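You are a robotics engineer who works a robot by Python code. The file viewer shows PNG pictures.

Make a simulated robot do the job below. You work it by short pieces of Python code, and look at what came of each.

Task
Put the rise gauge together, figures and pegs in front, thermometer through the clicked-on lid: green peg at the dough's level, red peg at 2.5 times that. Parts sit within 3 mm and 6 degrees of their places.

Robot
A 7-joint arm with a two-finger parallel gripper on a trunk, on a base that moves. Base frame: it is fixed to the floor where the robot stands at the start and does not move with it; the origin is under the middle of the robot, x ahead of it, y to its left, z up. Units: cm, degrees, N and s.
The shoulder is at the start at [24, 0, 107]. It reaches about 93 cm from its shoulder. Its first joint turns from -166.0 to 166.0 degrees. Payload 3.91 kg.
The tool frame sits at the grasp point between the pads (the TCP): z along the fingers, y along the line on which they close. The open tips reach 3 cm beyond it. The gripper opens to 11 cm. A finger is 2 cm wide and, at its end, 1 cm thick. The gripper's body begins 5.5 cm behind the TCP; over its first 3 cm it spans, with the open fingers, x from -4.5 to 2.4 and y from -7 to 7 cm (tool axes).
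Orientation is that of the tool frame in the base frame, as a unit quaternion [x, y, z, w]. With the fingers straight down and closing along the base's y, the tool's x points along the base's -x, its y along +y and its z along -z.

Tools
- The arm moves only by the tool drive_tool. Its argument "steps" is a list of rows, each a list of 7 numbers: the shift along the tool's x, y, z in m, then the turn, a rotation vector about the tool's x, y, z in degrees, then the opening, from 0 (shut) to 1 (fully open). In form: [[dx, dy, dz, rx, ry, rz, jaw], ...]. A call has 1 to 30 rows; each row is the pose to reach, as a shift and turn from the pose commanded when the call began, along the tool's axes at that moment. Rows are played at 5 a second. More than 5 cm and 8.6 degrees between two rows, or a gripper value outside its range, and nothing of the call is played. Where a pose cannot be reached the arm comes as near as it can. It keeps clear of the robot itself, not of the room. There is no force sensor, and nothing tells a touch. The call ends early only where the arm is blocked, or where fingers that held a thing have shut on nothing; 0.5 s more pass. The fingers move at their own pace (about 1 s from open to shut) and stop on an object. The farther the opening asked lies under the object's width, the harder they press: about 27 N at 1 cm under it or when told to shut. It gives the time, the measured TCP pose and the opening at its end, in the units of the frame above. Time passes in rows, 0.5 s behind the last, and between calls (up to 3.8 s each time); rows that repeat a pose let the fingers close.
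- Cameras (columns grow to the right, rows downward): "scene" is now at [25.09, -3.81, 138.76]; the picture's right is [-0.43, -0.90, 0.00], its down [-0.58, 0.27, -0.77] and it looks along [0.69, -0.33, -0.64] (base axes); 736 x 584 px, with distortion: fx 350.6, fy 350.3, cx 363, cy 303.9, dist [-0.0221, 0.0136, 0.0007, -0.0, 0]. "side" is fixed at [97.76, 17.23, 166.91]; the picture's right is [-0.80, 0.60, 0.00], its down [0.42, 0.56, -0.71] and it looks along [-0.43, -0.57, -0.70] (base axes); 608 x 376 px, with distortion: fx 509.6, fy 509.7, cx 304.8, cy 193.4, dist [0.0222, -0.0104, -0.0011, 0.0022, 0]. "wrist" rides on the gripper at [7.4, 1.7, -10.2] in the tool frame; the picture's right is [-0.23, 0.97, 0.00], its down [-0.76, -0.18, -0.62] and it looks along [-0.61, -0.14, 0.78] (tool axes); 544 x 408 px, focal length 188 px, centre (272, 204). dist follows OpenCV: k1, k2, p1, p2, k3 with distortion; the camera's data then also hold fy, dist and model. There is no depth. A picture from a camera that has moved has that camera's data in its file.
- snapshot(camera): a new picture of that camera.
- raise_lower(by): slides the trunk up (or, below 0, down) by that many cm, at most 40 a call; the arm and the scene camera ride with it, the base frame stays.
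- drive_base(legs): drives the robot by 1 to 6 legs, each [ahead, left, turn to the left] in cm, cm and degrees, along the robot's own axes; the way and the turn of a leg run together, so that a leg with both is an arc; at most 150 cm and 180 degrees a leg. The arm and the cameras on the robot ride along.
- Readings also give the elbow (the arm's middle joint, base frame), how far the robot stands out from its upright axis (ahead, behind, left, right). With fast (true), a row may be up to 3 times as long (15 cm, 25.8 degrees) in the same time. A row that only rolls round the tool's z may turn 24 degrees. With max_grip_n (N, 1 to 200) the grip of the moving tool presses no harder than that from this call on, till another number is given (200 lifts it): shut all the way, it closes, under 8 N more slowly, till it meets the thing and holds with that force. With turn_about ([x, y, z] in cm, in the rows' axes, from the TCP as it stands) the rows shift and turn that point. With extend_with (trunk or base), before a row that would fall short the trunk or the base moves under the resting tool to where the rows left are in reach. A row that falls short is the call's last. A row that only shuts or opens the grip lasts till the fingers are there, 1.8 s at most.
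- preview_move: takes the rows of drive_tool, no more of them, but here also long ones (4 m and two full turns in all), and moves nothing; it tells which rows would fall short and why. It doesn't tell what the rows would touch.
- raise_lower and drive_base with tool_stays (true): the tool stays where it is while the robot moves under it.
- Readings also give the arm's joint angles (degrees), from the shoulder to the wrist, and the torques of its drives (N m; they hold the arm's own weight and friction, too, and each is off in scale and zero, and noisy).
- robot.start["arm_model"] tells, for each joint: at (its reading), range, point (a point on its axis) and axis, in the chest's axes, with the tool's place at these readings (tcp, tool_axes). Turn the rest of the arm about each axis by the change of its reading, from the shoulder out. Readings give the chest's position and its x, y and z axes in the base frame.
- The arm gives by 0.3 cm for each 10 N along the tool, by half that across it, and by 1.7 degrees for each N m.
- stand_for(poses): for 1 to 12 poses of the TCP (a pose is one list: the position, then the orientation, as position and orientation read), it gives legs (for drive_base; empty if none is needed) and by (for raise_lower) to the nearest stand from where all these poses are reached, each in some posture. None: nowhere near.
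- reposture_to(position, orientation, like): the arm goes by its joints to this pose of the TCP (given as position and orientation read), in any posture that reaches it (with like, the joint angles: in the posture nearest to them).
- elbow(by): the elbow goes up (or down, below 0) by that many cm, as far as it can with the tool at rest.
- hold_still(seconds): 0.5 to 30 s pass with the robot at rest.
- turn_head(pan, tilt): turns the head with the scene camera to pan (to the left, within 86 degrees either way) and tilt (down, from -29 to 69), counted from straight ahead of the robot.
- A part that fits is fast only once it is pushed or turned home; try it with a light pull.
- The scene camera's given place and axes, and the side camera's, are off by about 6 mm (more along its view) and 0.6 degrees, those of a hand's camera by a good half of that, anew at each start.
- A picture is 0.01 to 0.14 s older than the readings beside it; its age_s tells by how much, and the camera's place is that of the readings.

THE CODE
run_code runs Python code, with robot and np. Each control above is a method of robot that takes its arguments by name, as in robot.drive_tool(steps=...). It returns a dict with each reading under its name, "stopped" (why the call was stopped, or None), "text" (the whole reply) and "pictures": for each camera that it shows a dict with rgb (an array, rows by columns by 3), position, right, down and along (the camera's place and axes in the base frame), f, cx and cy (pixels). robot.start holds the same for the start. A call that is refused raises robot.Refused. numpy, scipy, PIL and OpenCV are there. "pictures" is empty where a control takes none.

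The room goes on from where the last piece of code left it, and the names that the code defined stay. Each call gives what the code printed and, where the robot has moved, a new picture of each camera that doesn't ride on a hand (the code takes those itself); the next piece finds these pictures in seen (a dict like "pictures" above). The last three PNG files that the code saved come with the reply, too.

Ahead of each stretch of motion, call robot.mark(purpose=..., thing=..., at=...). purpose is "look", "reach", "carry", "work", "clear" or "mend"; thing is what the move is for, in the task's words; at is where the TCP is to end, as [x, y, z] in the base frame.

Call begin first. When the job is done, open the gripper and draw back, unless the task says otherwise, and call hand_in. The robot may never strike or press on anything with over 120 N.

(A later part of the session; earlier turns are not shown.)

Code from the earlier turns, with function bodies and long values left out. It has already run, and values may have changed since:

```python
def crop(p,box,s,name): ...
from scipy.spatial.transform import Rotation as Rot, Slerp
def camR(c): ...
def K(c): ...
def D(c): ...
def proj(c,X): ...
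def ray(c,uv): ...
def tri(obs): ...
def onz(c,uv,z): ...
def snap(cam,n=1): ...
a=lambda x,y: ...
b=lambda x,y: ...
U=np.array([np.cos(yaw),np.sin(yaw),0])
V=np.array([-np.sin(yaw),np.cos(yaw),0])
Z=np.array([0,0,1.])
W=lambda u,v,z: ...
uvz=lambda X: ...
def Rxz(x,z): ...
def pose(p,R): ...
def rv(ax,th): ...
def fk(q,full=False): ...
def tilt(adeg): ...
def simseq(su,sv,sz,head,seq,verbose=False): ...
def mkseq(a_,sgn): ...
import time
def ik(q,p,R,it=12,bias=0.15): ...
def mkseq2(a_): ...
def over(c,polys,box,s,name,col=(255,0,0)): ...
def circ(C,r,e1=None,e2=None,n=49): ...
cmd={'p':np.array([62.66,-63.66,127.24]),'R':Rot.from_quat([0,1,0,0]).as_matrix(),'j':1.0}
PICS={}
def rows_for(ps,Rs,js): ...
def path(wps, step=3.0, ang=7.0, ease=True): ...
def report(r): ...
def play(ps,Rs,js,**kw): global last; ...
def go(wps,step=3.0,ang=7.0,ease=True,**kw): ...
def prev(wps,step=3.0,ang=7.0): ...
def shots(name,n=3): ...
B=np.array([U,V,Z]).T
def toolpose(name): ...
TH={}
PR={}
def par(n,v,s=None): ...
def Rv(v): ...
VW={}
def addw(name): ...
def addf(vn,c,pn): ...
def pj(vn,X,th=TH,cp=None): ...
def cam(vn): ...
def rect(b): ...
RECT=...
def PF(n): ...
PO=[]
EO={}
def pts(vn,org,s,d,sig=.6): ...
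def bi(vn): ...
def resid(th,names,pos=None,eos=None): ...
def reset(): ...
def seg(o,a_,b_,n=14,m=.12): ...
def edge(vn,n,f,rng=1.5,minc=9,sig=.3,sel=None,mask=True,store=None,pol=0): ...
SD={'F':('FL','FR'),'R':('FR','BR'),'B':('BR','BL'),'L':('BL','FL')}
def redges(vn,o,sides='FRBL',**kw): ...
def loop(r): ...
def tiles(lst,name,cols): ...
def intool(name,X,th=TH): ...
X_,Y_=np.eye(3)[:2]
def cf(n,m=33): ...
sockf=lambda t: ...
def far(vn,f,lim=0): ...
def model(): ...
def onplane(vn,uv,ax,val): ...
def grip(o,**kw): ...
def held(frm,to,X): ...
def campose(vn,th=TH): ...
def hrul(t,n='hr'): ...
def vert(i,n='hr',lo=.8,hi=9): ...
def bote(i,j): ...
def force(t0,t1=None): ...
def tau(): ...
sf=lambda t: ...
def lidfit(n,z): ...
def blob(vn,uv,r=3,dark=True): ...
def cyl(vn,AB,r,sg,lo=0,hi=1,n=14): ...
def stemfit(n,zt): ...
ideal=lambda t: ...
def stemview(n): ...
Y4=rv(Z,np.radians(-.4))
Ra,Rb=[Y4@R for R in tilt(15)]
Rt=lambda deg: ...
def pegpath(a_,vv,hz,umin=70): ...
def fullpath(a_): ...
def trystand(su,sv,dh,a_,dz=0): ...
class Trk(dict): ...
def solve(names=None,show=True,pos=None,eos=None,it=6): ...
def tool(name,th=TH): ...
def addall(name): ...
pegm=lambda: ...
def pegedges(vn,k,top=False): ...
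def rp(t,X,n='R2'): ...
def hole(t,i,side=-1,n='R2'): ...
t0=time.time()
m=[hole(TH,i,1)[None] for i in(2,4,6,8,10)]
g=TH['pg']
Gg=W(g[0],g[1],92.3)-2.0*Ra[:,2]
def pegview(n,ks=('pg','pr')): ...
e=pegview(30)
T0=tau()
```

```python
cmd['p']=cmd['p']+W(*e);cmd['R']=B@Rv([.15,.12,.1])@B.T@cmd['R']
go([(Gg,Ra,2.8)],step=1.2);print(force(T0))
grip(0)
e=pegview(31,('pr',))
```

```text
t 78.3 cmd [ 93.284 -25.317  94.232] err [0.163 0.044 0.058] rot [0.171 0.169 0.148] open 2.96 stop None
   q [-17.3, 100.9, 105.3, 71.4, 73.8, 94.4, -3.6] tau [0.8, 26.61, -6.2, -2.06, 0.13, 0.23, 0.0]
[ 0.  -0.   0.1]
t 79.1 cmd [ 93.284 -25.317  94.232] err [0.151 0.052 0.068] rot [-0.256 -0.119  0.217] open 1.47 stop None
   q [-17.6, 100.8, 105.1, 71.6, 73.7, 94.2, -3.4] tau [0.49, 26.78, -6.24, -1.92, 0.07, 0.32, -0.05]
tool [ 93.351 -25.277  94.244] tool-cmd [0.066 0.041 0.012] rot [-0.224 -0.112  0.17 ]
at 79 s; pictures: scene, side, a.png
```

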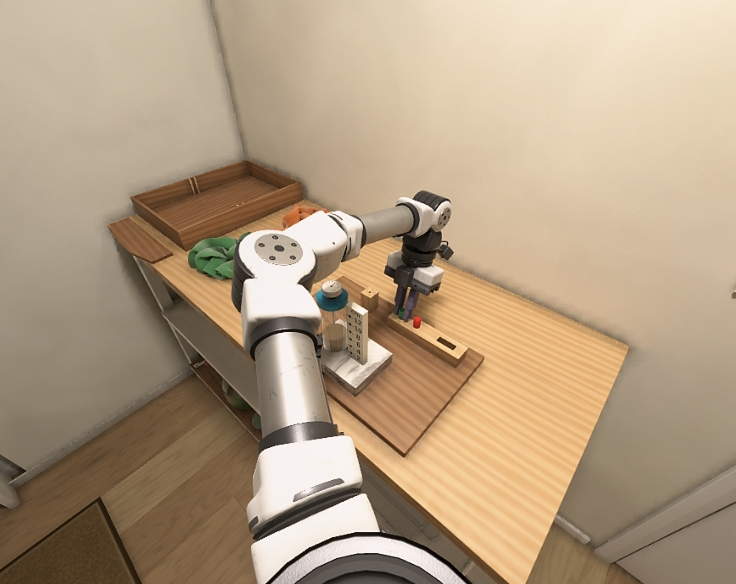

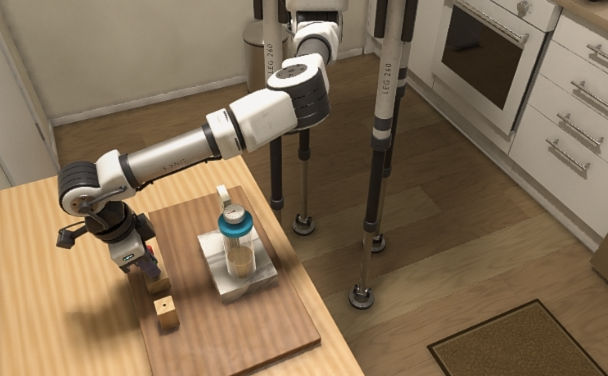

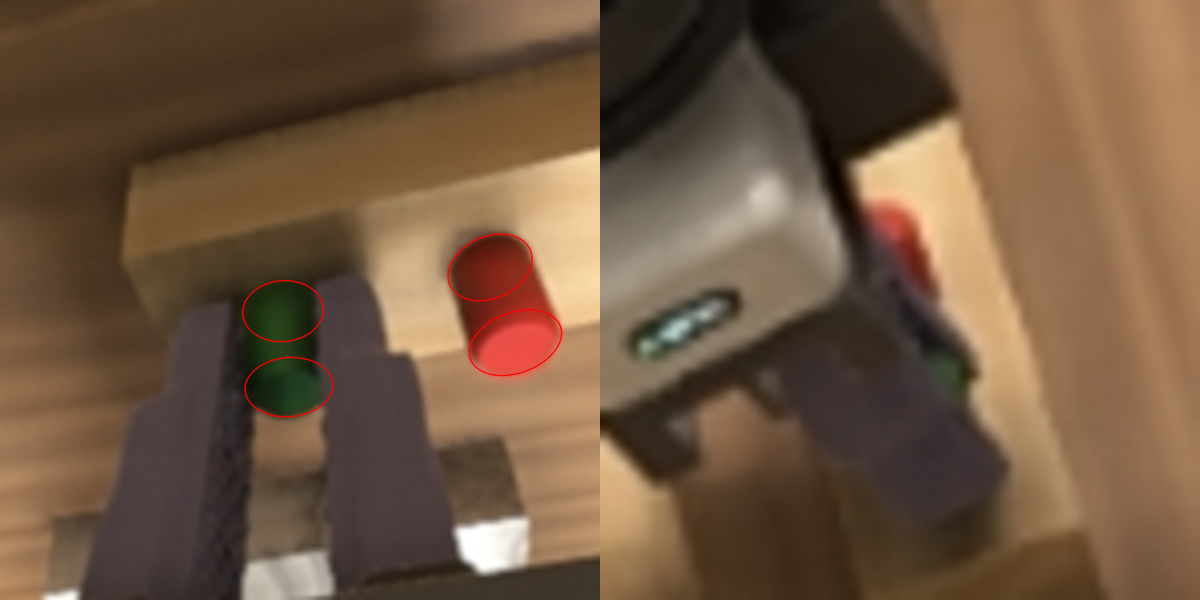

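```python
p_,R_=tool('p31');sh=R_.T@(np.r_[TH['pg'][:2],TH['rack'][2]]-p_);print(sh);sh[1]=0
pin=Ra.T@-Z
def clearance(ps,Rs):
    hp=[sh+2.5*pin]+[[x,y,z] for x in(-1,1) for y in(-3,0,3) for z in(3,0,-3)]+[[x,y,z] for x in(-5,2.5) for y in(-8,-4,0,4,8) for z in(-5.5,-9,-14,-20)]+[[x,1.7,-8] for x in(6,10)]
    hp=np.array(hp,float);out=[]
    for p,R in zip(ps,Rs):
        X=(p+hp@R.T)@B
        d1=np.linalg.norm(np.maximum(0,np.maximum([77,-27.8,80]-X,X-[78.6,-23.6,104.7])),axis=1)
        d2=np.hypot(np.maximum(0,np.hypot(X[:,0]-77.83,X[:,1]+19.55)-3),np.maximum(0,X[:,2]-105.9))
        out.append(min(d1.min(),d2.min()))
    return np.round(out,1)
Fw=Y4@U
def front(i,d,R=None): 
    R=Rb if R is None else R
    return W(*hole(TH,i))-d*Fw-R@sh
wp=[(Gg+3.5*Z,Ra,None),(W(90.5,-25.1,106),Rt(12),None),(W(80,-24.9,113.2),Rt(40),None),(W(69.5,-24.7,109),Rt(68),None),(front(4,5.3)+5*Z,Rt(86),None),(front(4,4.0),Rb,None)]
ps,Rs,js=path(wp,2.8,6.5);print(len(ps),clearance(ps,Rs));t_=robot.preview_move(steps=rows_for(ps,Rs,js))['text'];print(t_)
assert clearance(ps,Rs).min()>1.3 and 'every' in t_
robot.mark(purpose='carry',thing='green peg',at=front(4,0).tolist())
play(ps,Rs,js);T0=tau()
p=shots('p32',5);p['load']=1;addall('p32')
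hm=lambda:[hole(TH,i)[None] for i in(2,4,6,8,10,12)]
pm=lambda n:[intool(n,[sh,sh+1.4*pin])]
over(cam('wp32'),hm()+model()[:1],(150,0,400,240),4,'a.png');
```

```text
[0.258 0.027 3.242]
20 [9.2 9.2 8.5 7.9 7.8 7.3 5.7 4.6 4.2 4.1 3.8 3.1 2.9 3.  2.6 2.7 2.8 2.7 1.9 1.4]
every row is in reach
t 83.5 cmd [ 69.898 -24.567  94.951] err [ 0.126 -0.071  0.009] rot [ 0.077 -0.277  0.1  ] open 1.47 stop None
   q [-110.3, 49.7, 100.1, 131.9, 85.4, 44.5, 40.8] tau [0.89, 11.13, -5.26, 3.94, -0.23, -1.0, -0.08]
at 84 s; pictures: scene, side, a.png
```

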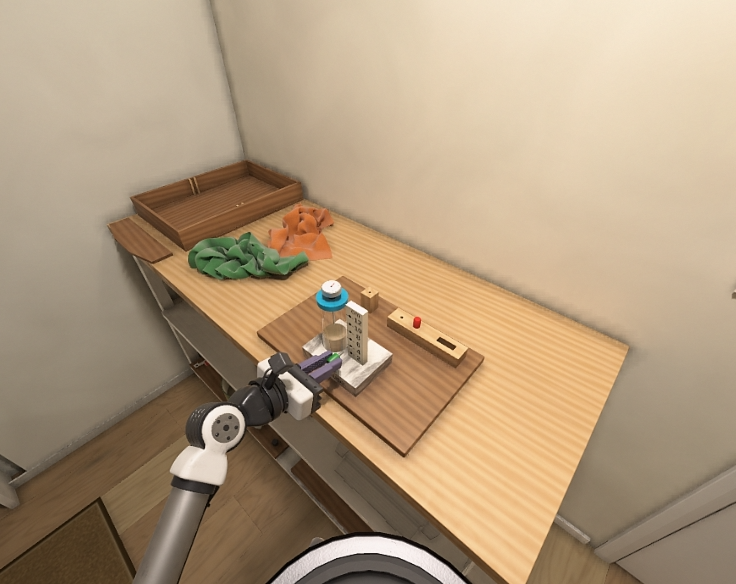

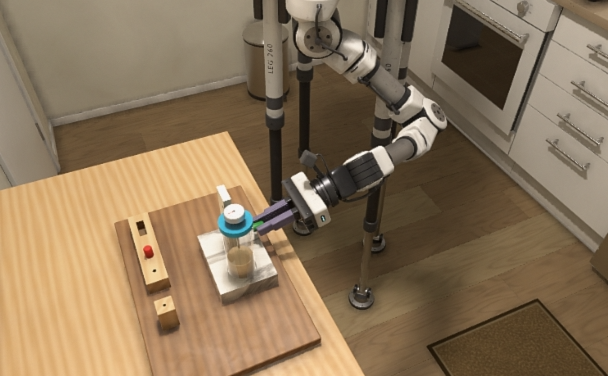

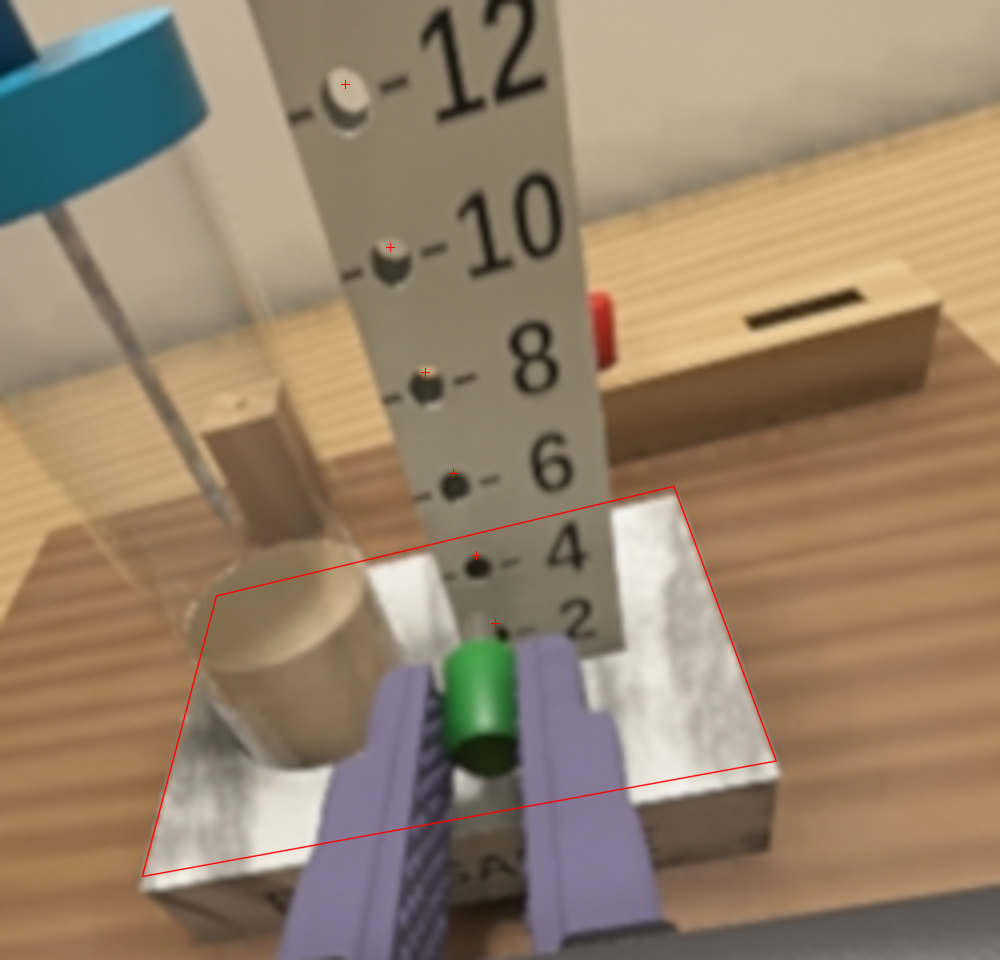

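```python
for n in ('pg','pr','R2','rim0','d18','d19','d12','d13','d14','l16','l17','l18','l19','l20','hr'):
    s_=np.ones(len(TH[n]))*PR[n][1];s_[:3]=5;PR[n]=(PR[n][0],s_)
par('hrad',[.34],[.1])
Z_=np.eye(3)[2]
def hcirc(i,n='R2'): return lambda t:rp(t,circ([-.7,t['ho'][0],t['ho'][1]+i-2],t['hrad'][0],Y_,Z_,17),n)
def rside(sg,lo=3,hi=14,n='R2'): return lambda t:rp(t,np.c_[np.full(16,-.7),np.full(16,2.*sg),np.linspace(lo,hi,16)],n)
tmp=[('wp32','h',lambda t,i=i:hole(t,i),np.array([150+x/4-.5,y/4-.5]),.5) for i,x,y in((12,346,101),(10,391,262),(8,427,386),(6,455,486),(4,477,567))]
tmp+=[('wp32',n,PF(n),np.array([150+x/4-.5,y/4-.5]),.6) for n,x,y in(('base_FR',779,776),('base_BR',676,497),('base_FL',143,891))]
PO+=tmp;solve(show=['wm','off','tp32','base'])
for it in range(2):
    for i in(4,6,8,10,12): edge('wp32','hc%d'%i,hcirc(i),rng=1.2,minc=4)
    edge('wp32','rs1',rside(1,5.5),minc=3);edge('wp32','rs-1',rside(-1),minc=4);redges('wp32','base','FRL');redges('wp32','rack','R')
    redges('S32','base','RB');redges('S32','rack','FLR');edge('S32','l20',cf('l20'),sel=~far('S32',cf('l20'),0));redges('S32','board','RB',sig=.5)
    for s_ in 'FRBL': edge('S32','R2'+s_,seg('R2',*SD[s_],n=6,m=.28))
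    solve(show=['wm','off','tp28','tp29','tp30','tp31','tp32','base','rack','pg','R2','ho','hrad','fing','d14'] if it else False)
p_,R_=tool('p31');sh=R_.T@(np.r_[TH['pg'][:2],TH['rack'][2]]-p_);print('sh',sh,R_.T@-Z_,pin)
print('shoulder',intool('p32',sh),'hole',hole(TH,4),'tool-cmd',tool('p32')[0]-uvz(cmd['p']))
e1=np.array([0,1.,0]);e2=np.cross(pin,e1)
pm=lambda n:[intool(n,circ(sh+d*pin,r,e1,e2)) for d,r in((-2,.78),(0,.78),(1.4,.3))]
tiles([over(cam(v),m,bx,s,None) for m in([],pm('p32')+[hcirc(i)(TH) for i in(2,4,6)]) for v,bx,s in(('wp32',(235,130,305,200),7),('D32',(240,208,275,243),14),('S32',(322,335,357,370),14))],'a.png',3)
```

```text
rms 0.38
wm [-0.348  0.125  0.338  0.112  0.265  0.018] +- [0.02 0.02 0.04 0.03 0.04 0.04]
base [ 77.782 -22.711  90.799  -0.387  10.979  14.991] +- [0.02 0.02 0.04 0.05 0.01 0.01]
off [-0.055  0.066  0.009 -0.002  0.049 -0.012] +- [0.04 0.03 0.03 0.06 0.07 0.07]
tp32 [ 0.014  0.012 -0.008  0.004 -0.002  0.002] +- [0.04 0.03 0.03 0.06 0.06 0.06]
rms 0.38
wm [-0.366  0.122  0.364  0.103  0.265  0.015] +- [0.02 0.02 0.04 0.03 0.04 0.04]
base [ 77.784 -22.698  90.778  -0.389  10.978  14.992] +- [0.02 0.02 0.04 0.05 0.01 0.01]
rack [ 92.731 -31.803  90.796  -0.322   3.995  17.983] +- [0.02 0.02 0.04 0.05 0.01 0.01]
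fing [0.935 2.952 0.117] +- [0.01 0.06 0.02]
d14 [ 77.842 -19.508  94.065   2.314] +- [0.02 0.03 0.04 0.01]
pg [ 92.763 -25.308  92.773   0.791] +- [0.02 0.02 0.04 0.  ]
tp28 [ 0.023  0.02  -0.044 -0.01   0.038 -0.112] +- [0.03 0.02 0.02 0.05 0.05 0.04]
off [-0.03   0.072 -0.004 -0.     0.054  0.002] +- [0.03 0.03 0.03 0.05 0.06 0.06]
tp29 [-0.022  0.038  0.011  0.007  0.028 -0.021] +- [0.03 0.02 0.03 0.05 0.05 0.05]
R2 [ 77.839 -25.744  88.632   0.025  -0.318  -0.516] +- [0.04 0.02 0.04 0.07 0.13 0.44]
ho [1.104 3.492] +- [0.01 0.02]
tp30 [-0.061 -0.013  0.074  0.002  0.023  0.014] +- [0.03 0.02 0.03 0.05 0.06 0.05]
tp31 [ 0.049 -0.034 -0.052 -0.002  0.004  0.014] +- [0.03 0.02 0.03 0.05 0.06 0.05]
tp32 [ 0.033  0.01  -0.034  0.01   0.021  0.002] +- [0.04 0.03 0.03 0.05 0.06 0.05]
hrad [0.322] +- [0.]
sh [0.249 0.023 3.485] [ 0.257 -0.004  0.966] [0.259 0.    0.966]
shoulder [[ 73.458 -24.596  94.304]] hole [ 77.118 -24.636  94.12 ] tool-cmd [0.127 0.01  0.002]
at 84 s; pictures: a.png
```

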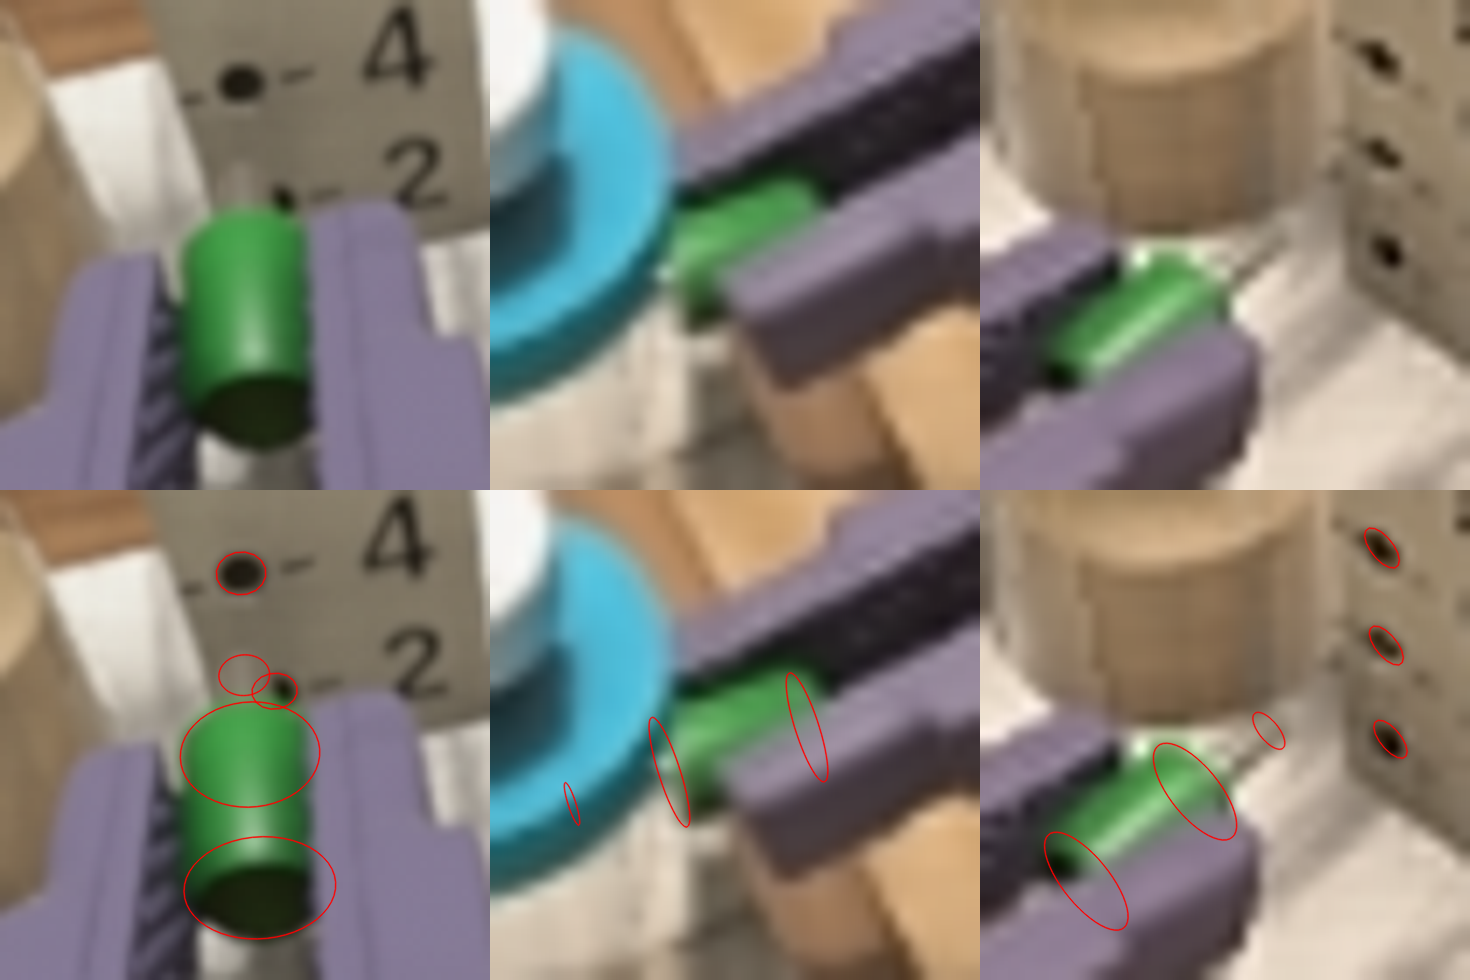

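```python
sh[1]=0.01
par('hg',np.r_[sh,0,0],[.05,.02,.06,1.0,.3])
def pegpose(t,k):
    d=Rv([t[k][4],t[k][3],0])@pin;return t[k][:3],d
def pcirc(n,k,d,r):
    def f(t):
        s,a_=pegpose(t,k);return intool(n,circ(s+d*a_,r,e1,np.cross(a_,e1),25),t)
    return f
def paxis(n,k,d0,d1):
    def f(t):
        s,a_=pegpose(t,k);X=intool(n,[s+d0*a_,s+d1*a_],t);return X[0],X[1]
    return f
def pegfit(n,k,holes,rn='R2',extra=()):
    N='p%d'%n;w,S,D_='w'+N,'S%d'%n,'D%d'%n
    for rng in(2.5,1.2):
        for i in holes: edge(w,'hc%d'%i,hcirc(i,rn),rng=rng,minc=4)
        edge(w,'rs1',rside(1,5.5,n=rn),minc=3,rng=rng);edge(w,'rs-1',rside(-1,n=rn),minc=4,rng=rng);redges(w,'base','RL',rng=rng);redges(w,'rack','R',rng=rng)
        edge(w,'bB',seg('base','BR','BL',n=40,m=.02),sel=np.arange(40)<5,rng=rng);edge(w,'rF',seg('rack','FR','FL',n=20,m=.02),sel=np.arange(20)<8,rng=rng)
        redges(S,'base','RB');redges(S,'rack','FLR');edge(S,'l20',cf('l20'),sel=~far(S,cf('l20'),0));redges(S,'board','RB',sig=.5)
        for s_ in 'FRBL':
            for v in(S,D_): edge(v,rn+s_,seg(rn,*SD[s_],n=6,m=.28),rng=rng if rn!='R2' else 1.2)
        solve(['t'+N,'x'+S]+list(extra),show=False)
    for it in range(2):
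        f=pcirc(N,k,0,.785);X=f(TH);up=X[:,2]-X[:-1,2].mean()
        edge(w,'ps',f,sel=up>.45,rng=1.2,mask=False);edge(w,'pe',pcirc(N,k,-2,.785),sel=up<-.5,rng=1.2,mask=False)
        for v in(S,D_):
            fs=[cyl(v,paxis(N,k,-1.6,-.3),lambda t:.785,sg,0,1,5) for sg in(-1,1)];f=max(fs,key=lambda f:f(TH)[0,2]);edge(v,'pu',f,rng=1.2,mask=False,sig=.5)
        solve(['t'+N,'x'+S,k]+list(extra),show=[k]+list(extra) if it else False)
def pegshow(n,k,i,rn='R2',name='a.png'):
    N='p%d'%n;tip=paxis(N,k,0,1.4)(TH)[1];H=hole(TH,i,-1,rn);print('tip',tip,'hole',H,'hole-tip',H-tip,'tool-cmd',tool(N)[0]-uvz(PICS[N]['cmd']['p']))
    m=[pcirc(N,k,d,r)(TH) for d,r in((-2,.785),(0,.785),(1.4,.27))]+[hcirc(j,rn)(TH) for j in(i,i+2)];L=[]
    for mm in([],m):
        for v,hw,s in(('w'+N,35,7),('D%d'%n,17,14),('S%d'%n,17,14)):
            c=pj(v,paxis(N,k,0,1.4)(TH)[0])[0].round().astype(int);L.append(over(cam(v),mm,(c[0]-hw,c[1]-hw,c[0]+hw,c[1]+hw),s,None))
    tiles(L,name,3);return H-tip
pegfit(32,'hg',(4,6,8,10,12));dv=pegshow(32,'hg',4,name='b.png')
assert abs(dv[1])<.3 and abs(dv[2])<.4
go([(cmd['p']+W(dv[0]-1.2,dv[1],dv[2]),None,None),(cmd['p']+W(dv[0]-.35,dv[1],dv[2]),None,None)],step=.5,ease=False);T0=tau()
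p=shots('p33',5);p['load']=1;addall('p33')
pegfit(33,'hg',(6,8,10,12));dv=pegshow(33,'hg',4)
```

```text
rms 0.36
hg [ 0.262  0.008  3.454  0.18  -0.009] +- [0.02 0.01 0.04 0.92 0.29]
tip [ 74.828 -24.587  94.335] hole [ 77.118 -24.636  94.12 ] hole-tip [ 2.291 -0.049 -0.215] tool-cmd [0.124 0.012 0.006]
t 84.8 cmd [ 71.839 -24.616  94.736] err [0.013 0.001 0.064] rot [ 0.227 -0.169  0.071] open 1.47 stop None
   q [-106.5, 49.6, 99.7, 131.2, 88.9, 42.7, 37.6] tau [0.01, 10.99, -4.79, 3.48, -0.28, -1.02, -0.04]
rms 0.4
hg [ 0.273  0.005  3.435  0.382 -0.02 ] +- [0.02 0.01 0.03 0.89 0.28]
tip [ 76.834 -24.645  94.205] hole [ 77.118 -24.636  94.12 ] hole-tip [ 0.284  0.01  -0.085] tool-cmd [0.207 0.004 0.082]
at 85 s; pictures: scene, side, b.png, a.png
```

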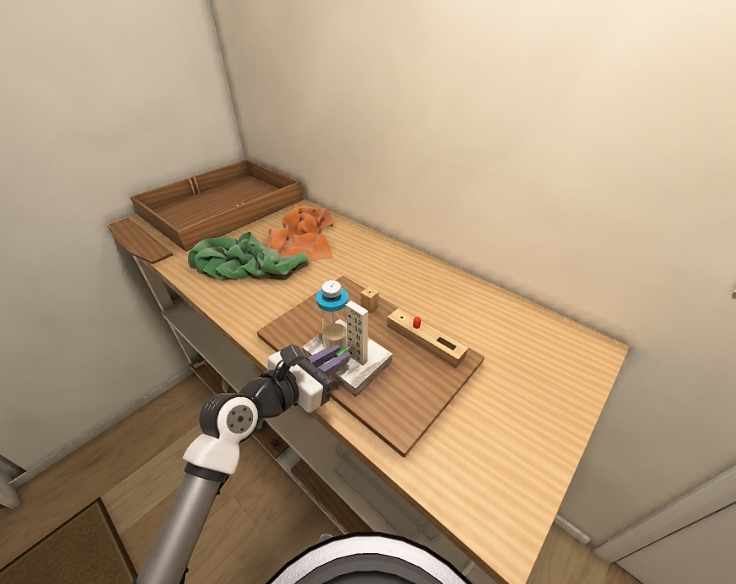

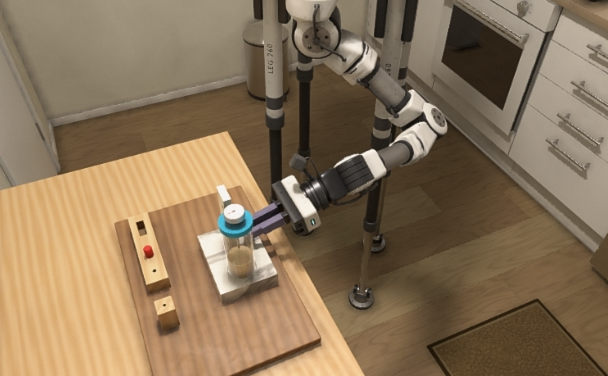

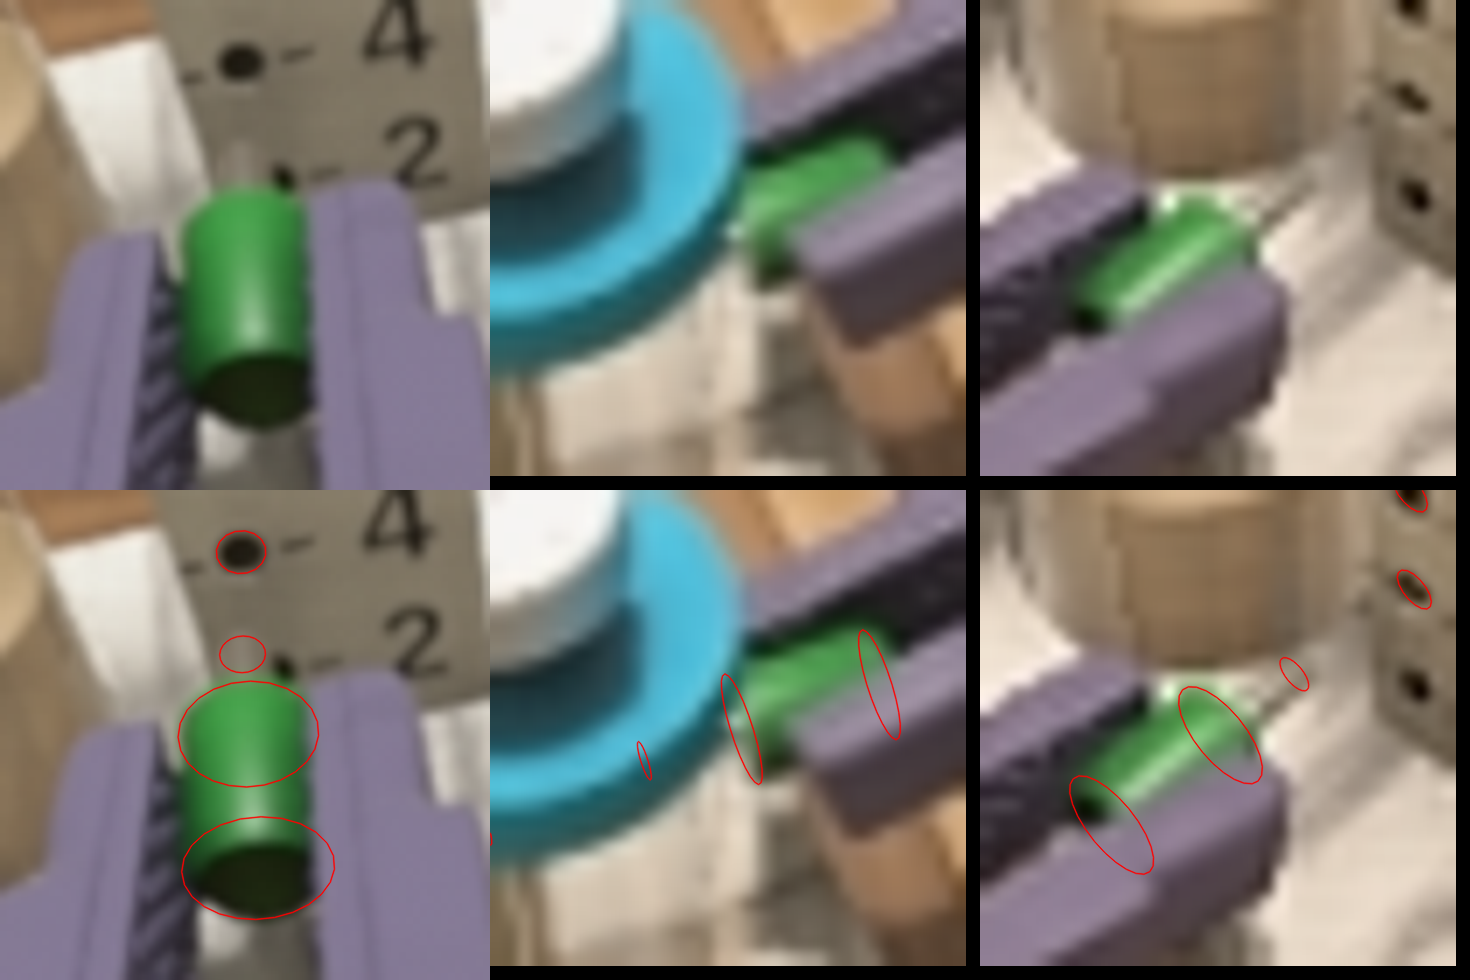

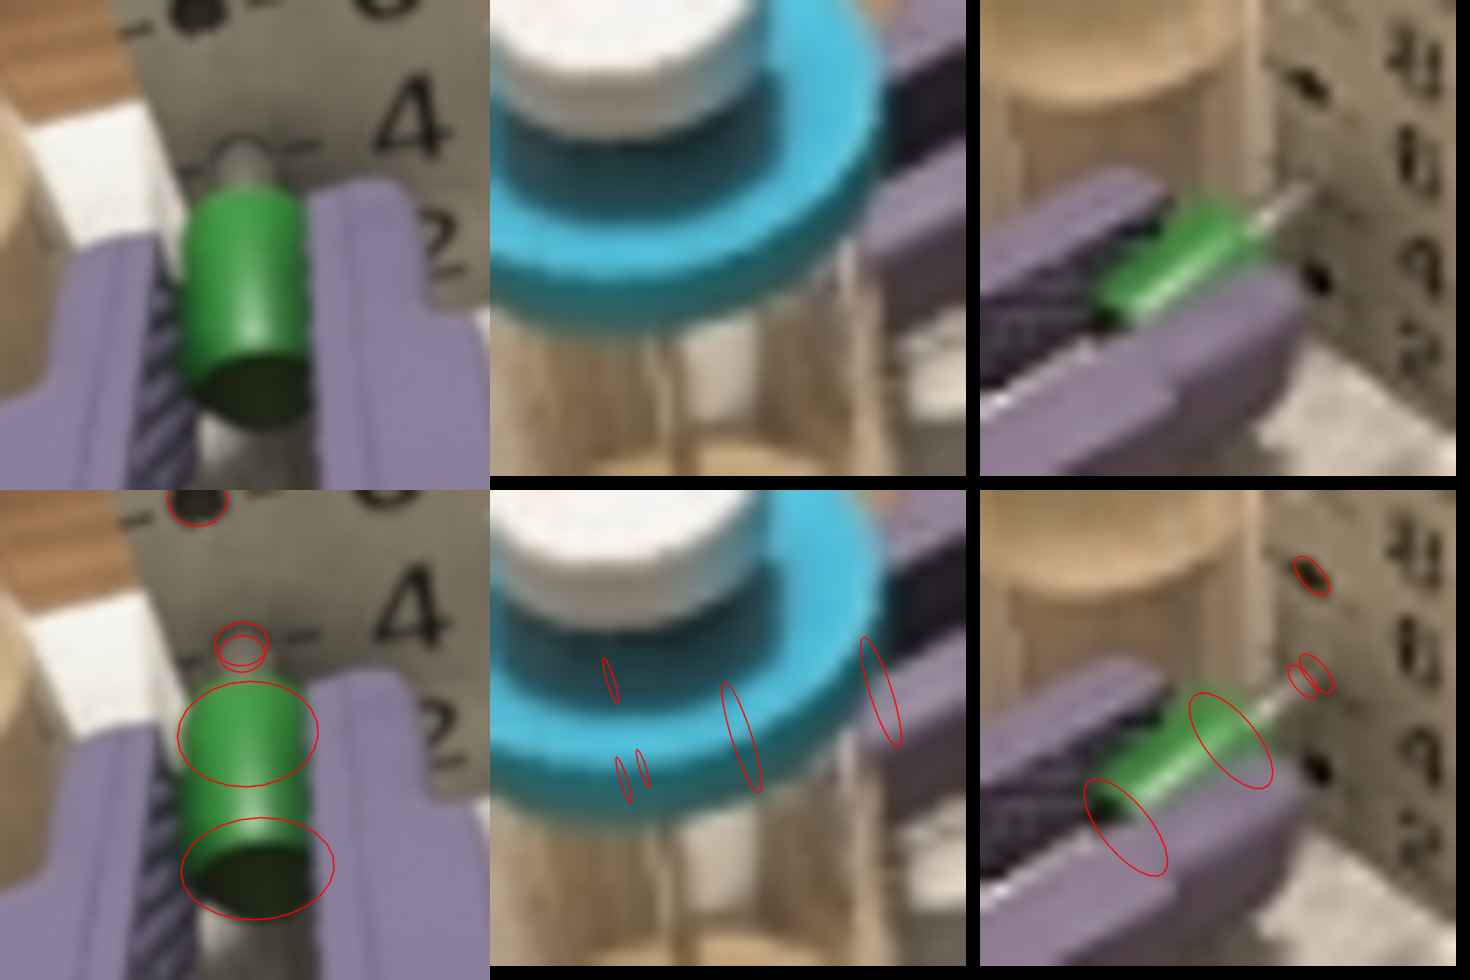

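```python
p0=cmd['p'].copy()
play([p0+W(.08,.01,-.075),p0+W(.3,.01,-.075),p0+W(.52,.008,-.075),p0+W(.75,.005,-.075)],[Rb]*4,[0.]*4);print(force(T0))
p=shots('p34',5);p['load']=1;addall('p34')
par('R3',TH['R2'],[.04,.03,.02,.5,2,.5]);RECT['R3']=lambda t:rp(t,np.array([[-.7,2,15.78],[-.7,-2,15.78],[.7,-2,15.78],[.7,2,15.78]]),'R3')
pegfit(34,'hg',(6,8,10),'R3',['R3']);dv=pegshow(34,'hg',4,'R3')
```

```text
t 86.0 cmd [ 72.589 -24.611  94.661] err [-0.051 -0.048  0.079] rot [ 0.158 -0.177  0.162] open 1.47 stop None
   q [-105.3, 48.7, 99.3, 130.9, 90.2, 42.8, 36.7] tau [0.03, 10.39, -4.65, 3.38, -0.14, -0.92, 0.0]
[-0.6  0.2  0.8]
rms 0.4
hg [ 0.283  0.008  3.428  0.497 -0.051] +- [0.02 0.01 0.03 0.87 0.28]
R3 [ 77.787 -25.749  88.633  -0.024   1.868  -0.261] +- [0.03 0.01 0.01 0.07 0.14 0.44]
tip [ 77.462 -24.64   94.182] hole [ 77.271 -24.64   94.144] hole-tip [-0.191  0.    -0.038] tool-cmd [0.089 0.006 0.112]
at 86 s; pictures: scene, side, a.png
```

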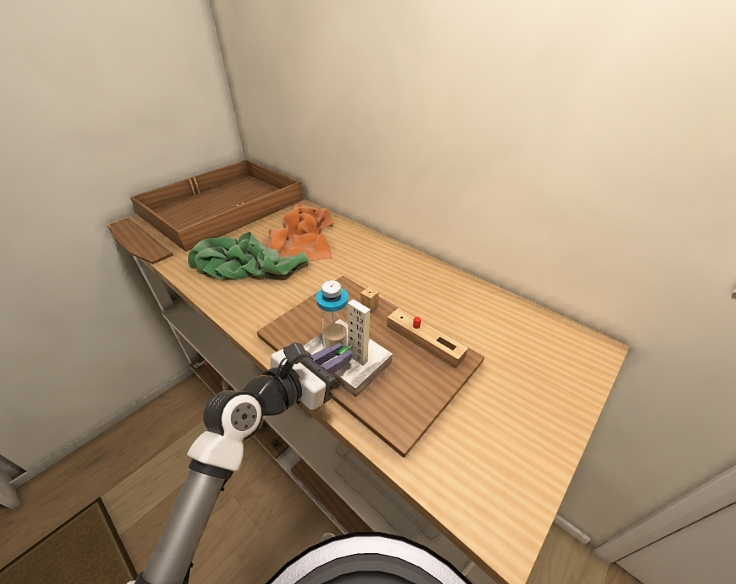

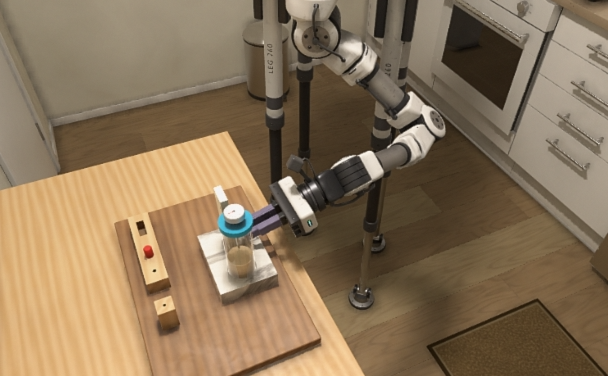

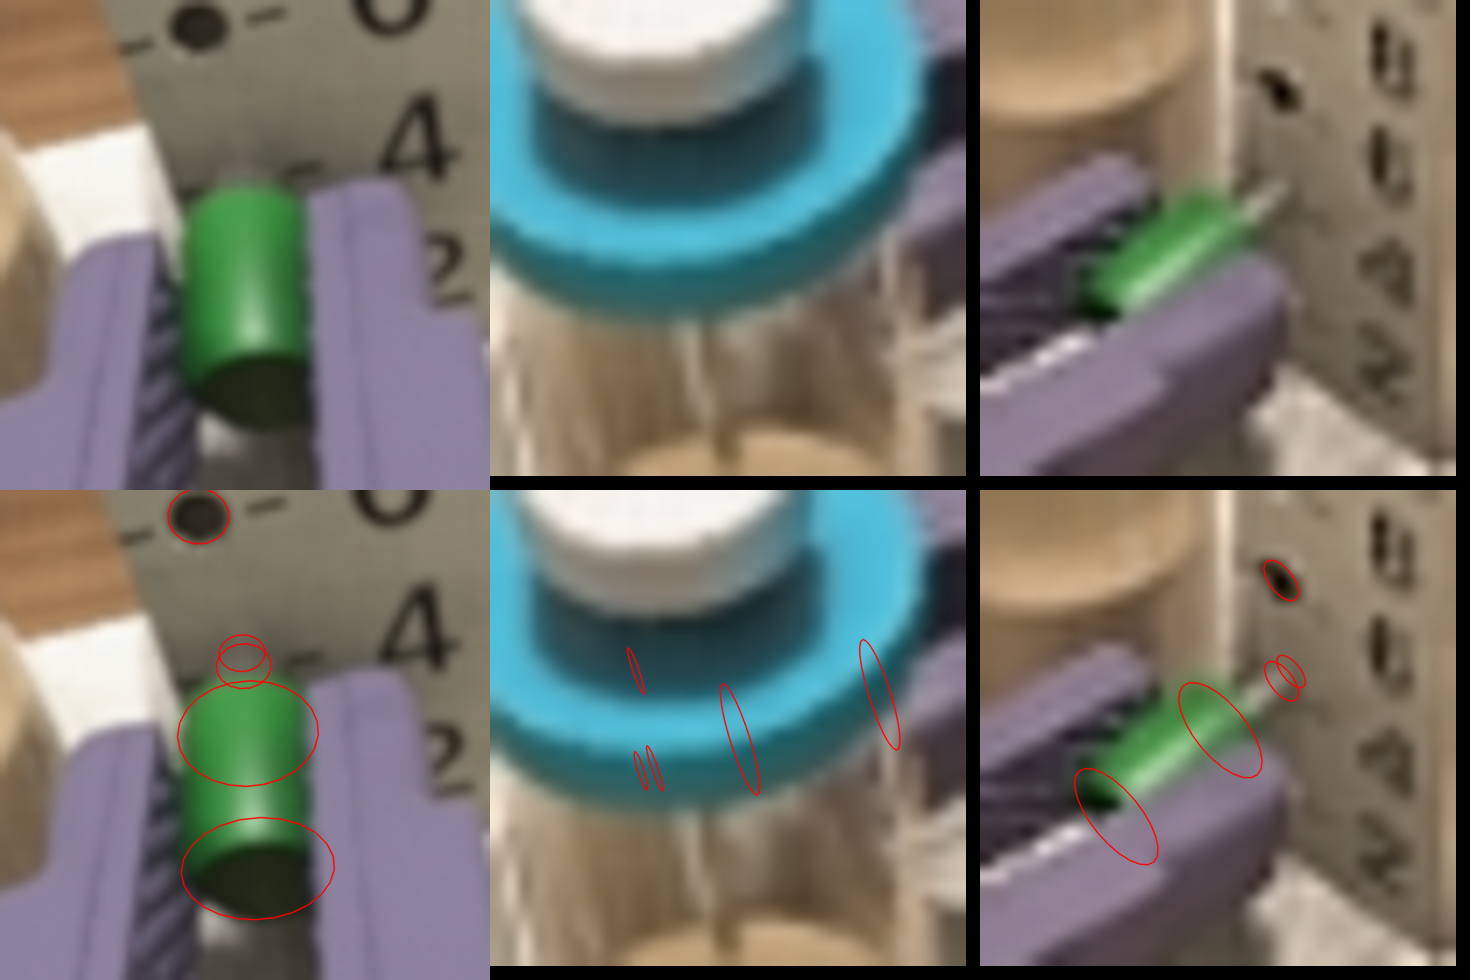

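```python
p0=cmd['p'].copy()
play([p0+W(.03,0,-.05),p0+W(.17,0,-.05),p0+W(.32,0,-.05)],[Rb]*3,[0.]*3);print(force(T0))
def newR(n,frm):
    par(n,TH[frm],[.08,.03,.02,.5,2,.5]);RECT[n]=lambda t:rp(t,np.array([[-.7,2,15.78],[-.7,-2,15.78],[.7,-2,15.78],[.7,2,15.78]]),n)
def basecheck(vn):
    st={};redges(vn,'base','LB' if vn[0]=='D' else 'RB',store=st,rng=2.5)
    print('base shift px',{k[1]:np.median(((pj(vn,f(TH)[idx])-uv)*nr).sum(1)).round(2) for k,(f,idx,uv,nr,sg,sig) in st.items()})
def look(n,k,i,holes,frm):
    p=shots('p%d'%n,4);p['load']=1;addall('p%d'%n);rn='R%d'%n;newR(rn,frm)
    pegfit(n,k,holes,rn,[rn]);basecheck('D%d'%n);return pegshow(n,k,i,rn)
dv=look(35,'hg',4,(6,8,10),'R3')
```

```text
t 86.8 cmd [ 72.909 -24.611  94.611] err [0.032 0.071 0.159] rot [ 0.254 -0.42   0.077] open 1.47 stop None
   q [-105.0, 48.5, 99.4, 130.7, 90.5, 42.6, 36.6] tau [0.44, 10.6, -3.79, 3.36, -0.02, -0.62, -0.09]
[-0.9  1.   2.5]
rms 0.42
hg [ 0.29   0.011  3.427  0.522 -0.089] +- [0.02 0.01 0.03 0.84 0.27]
R35 [ 77.766 -25.749  88.635  -0.029   1.834  -0.183] +- [0.05 0.01 0.01 0.07 0.18 0.45]
base shift px {'baseL': np.float64(-0.16), 'baseB': np.float64(-0.12)}
tip [ 77.693 -24.635  94.167] hole [ 77.246 -24.64   94.145] hole-tip [-0.448 -0.004 -0.021] tool-cmd [-0.003  0.017  0.121]
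at 87 s; pictures: scene, side, a.png
```

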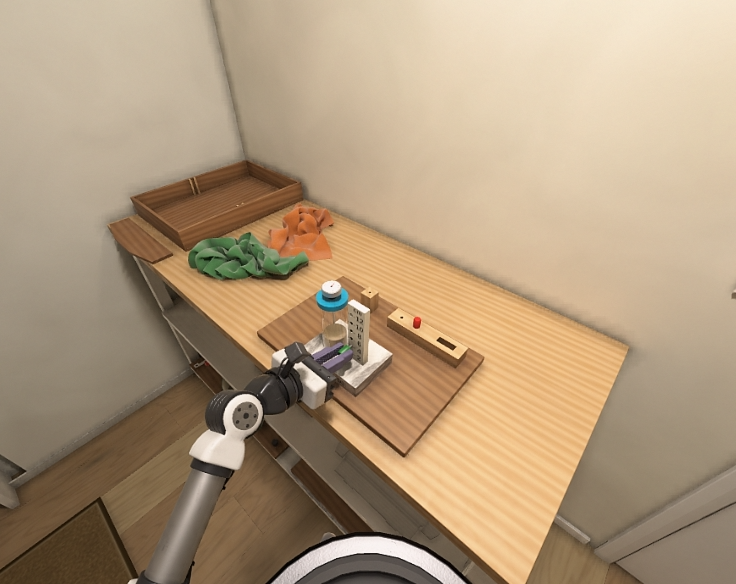

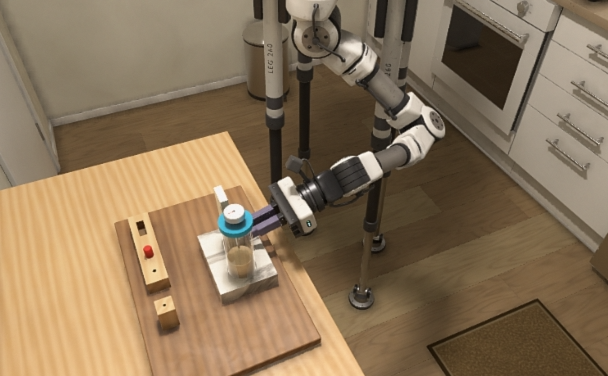

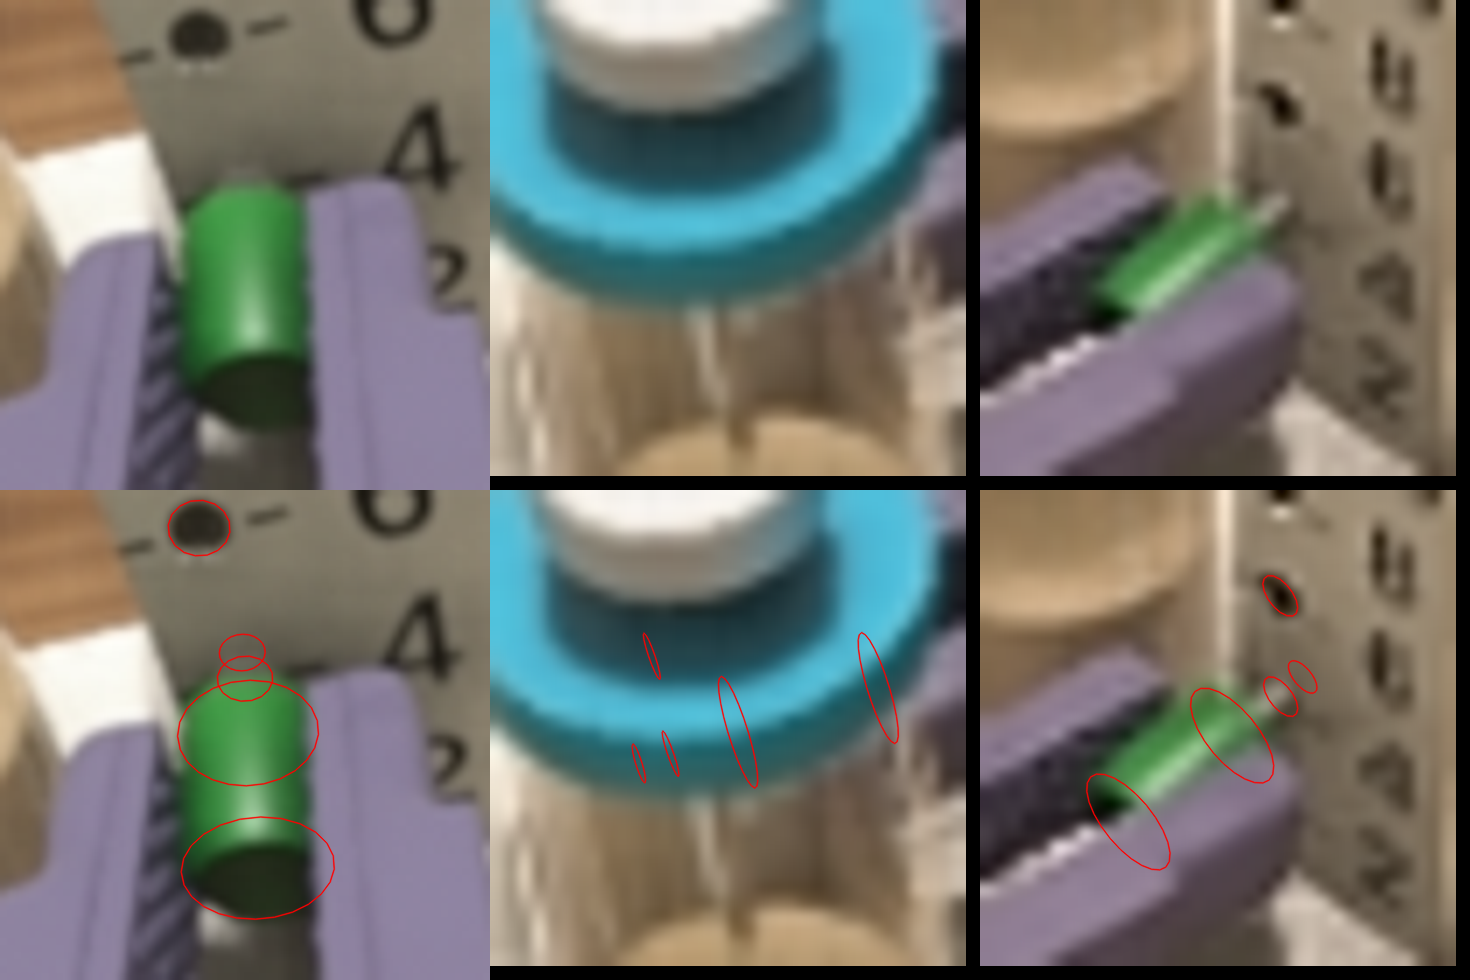

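```python
p0=cmd['p'].copy()
robot.mark(purpose='work',thing='green peg',at=(p0+W(1.0,0,.06)).tolist())
play([p0+W(d,.01,.06) for d in(.15,.4,.65,.85,1.02)],[Rb]*5,[0.]*5);print(force(T0))
dv=look(36,'hg',4,(6,8,10),'R35')
```

```text
t 88.1 cmd [ 73.929 -24.601  94.671] err [-0.2   -0.124  0.069] rot [ 0.13  -0.109  0.012] open 1.47 stop None
   q [-103.1, 48.5, 99.0, 130.5, 92.4, 42.0, 34.8] tau [3.63, 10.36, -3.79, 3.23, -0.04, -0.93, -0.08]
[-7.   3.9  2.7]
rms 0.4
hg [ 0.293  0.013  3.441  0.569 -0.16 ] +- [0.02 0.01 0.03 0.82 0.26]
R36 [ 77.769 -25.752  88.646  -0.02    2.059  -0.292] +- [0.04 0.01 0.01 0.07 0.17 0.44]
base shift px {'baseL': np.float64(-0.15), 'baseB': np.float64(-0.16)}
tip [ 78.572 -24.694  94.172] hole [ 77.272 -24.643  94.159] hole-tip [-1.3    0.051 -0.012] tool-cmd [-0.158 -0.049  0.083]
at 88 s; pictures: scene, side, a.png
```

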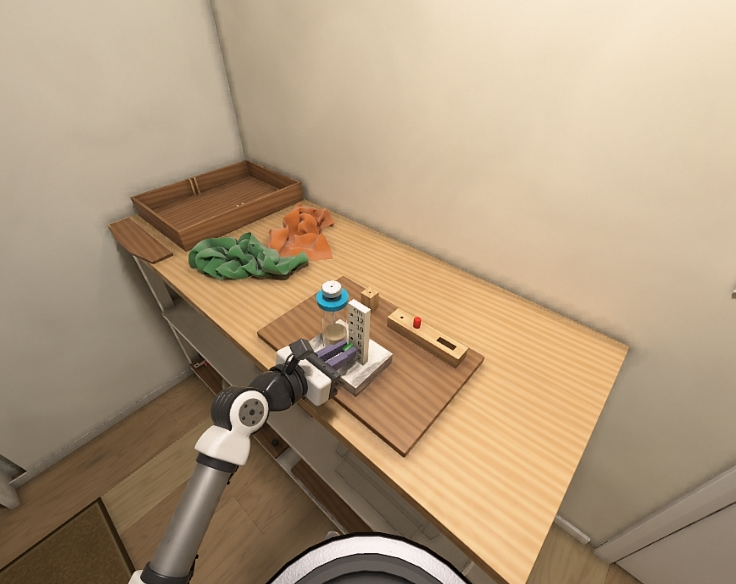

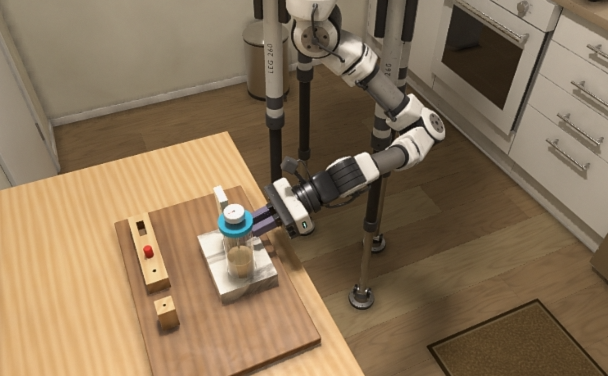

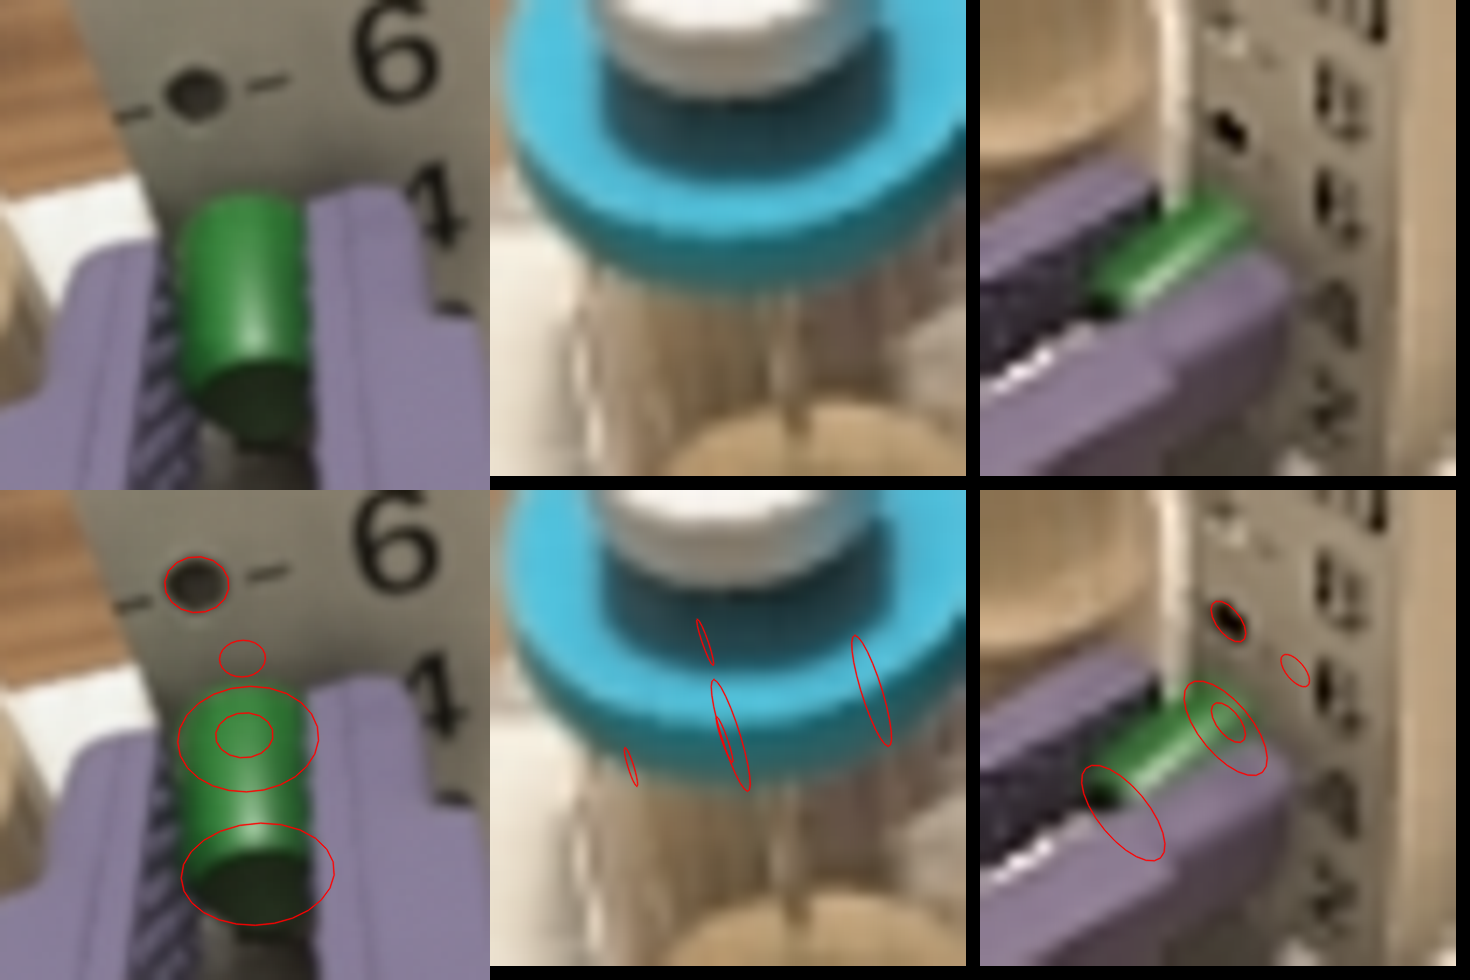

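```python
p0=cmd['p'].copy()
play([p0+W(.05,.08,.04),p0+W(.14,.08,.04)],[Rb]*2,[0.]*2);print(force(T0))
dv=look(37,'hg',4,(6,8,10),'R36')
```

```text
t 88.9 cmd [ 74.069 -24.521  94.711] err [-0.092 -0.211 -0.021] rot [ 0.19  -0.012 -0.086] open 1.47 stop None
   q [-102.6, 48.6, 98.7, 130.3, 92.6, 42.0, 34.5] tau [2.66, 9.2, -3.66, 3.2, -0.07, -1.35, -0.01]
[-9.1  4.   1.8]
rms 0.46
hg [ 0.293  0.011  3.446  0.587 -0.217] +- [0.01 0.01 0.03 0.8  0.26]
R37 [ 77.901 -25.748  88.645   0.01    2.254  -0.178] +- [0.05 0.01 0.01 0.07 0.18 0.44]
base shift px {'baseL': np.float64(-0.26), 'baseB': np.float64(-0.87)}
tip [ 78.748 -24.653  94.172] hole [ 77.421 -24.642  94.16 ] hole-tip [-1.327  0.011 -0.013] tool-cmd [-0.124 -0.079  0.059]
at 89 s; pictures: scene, side, a.png
```

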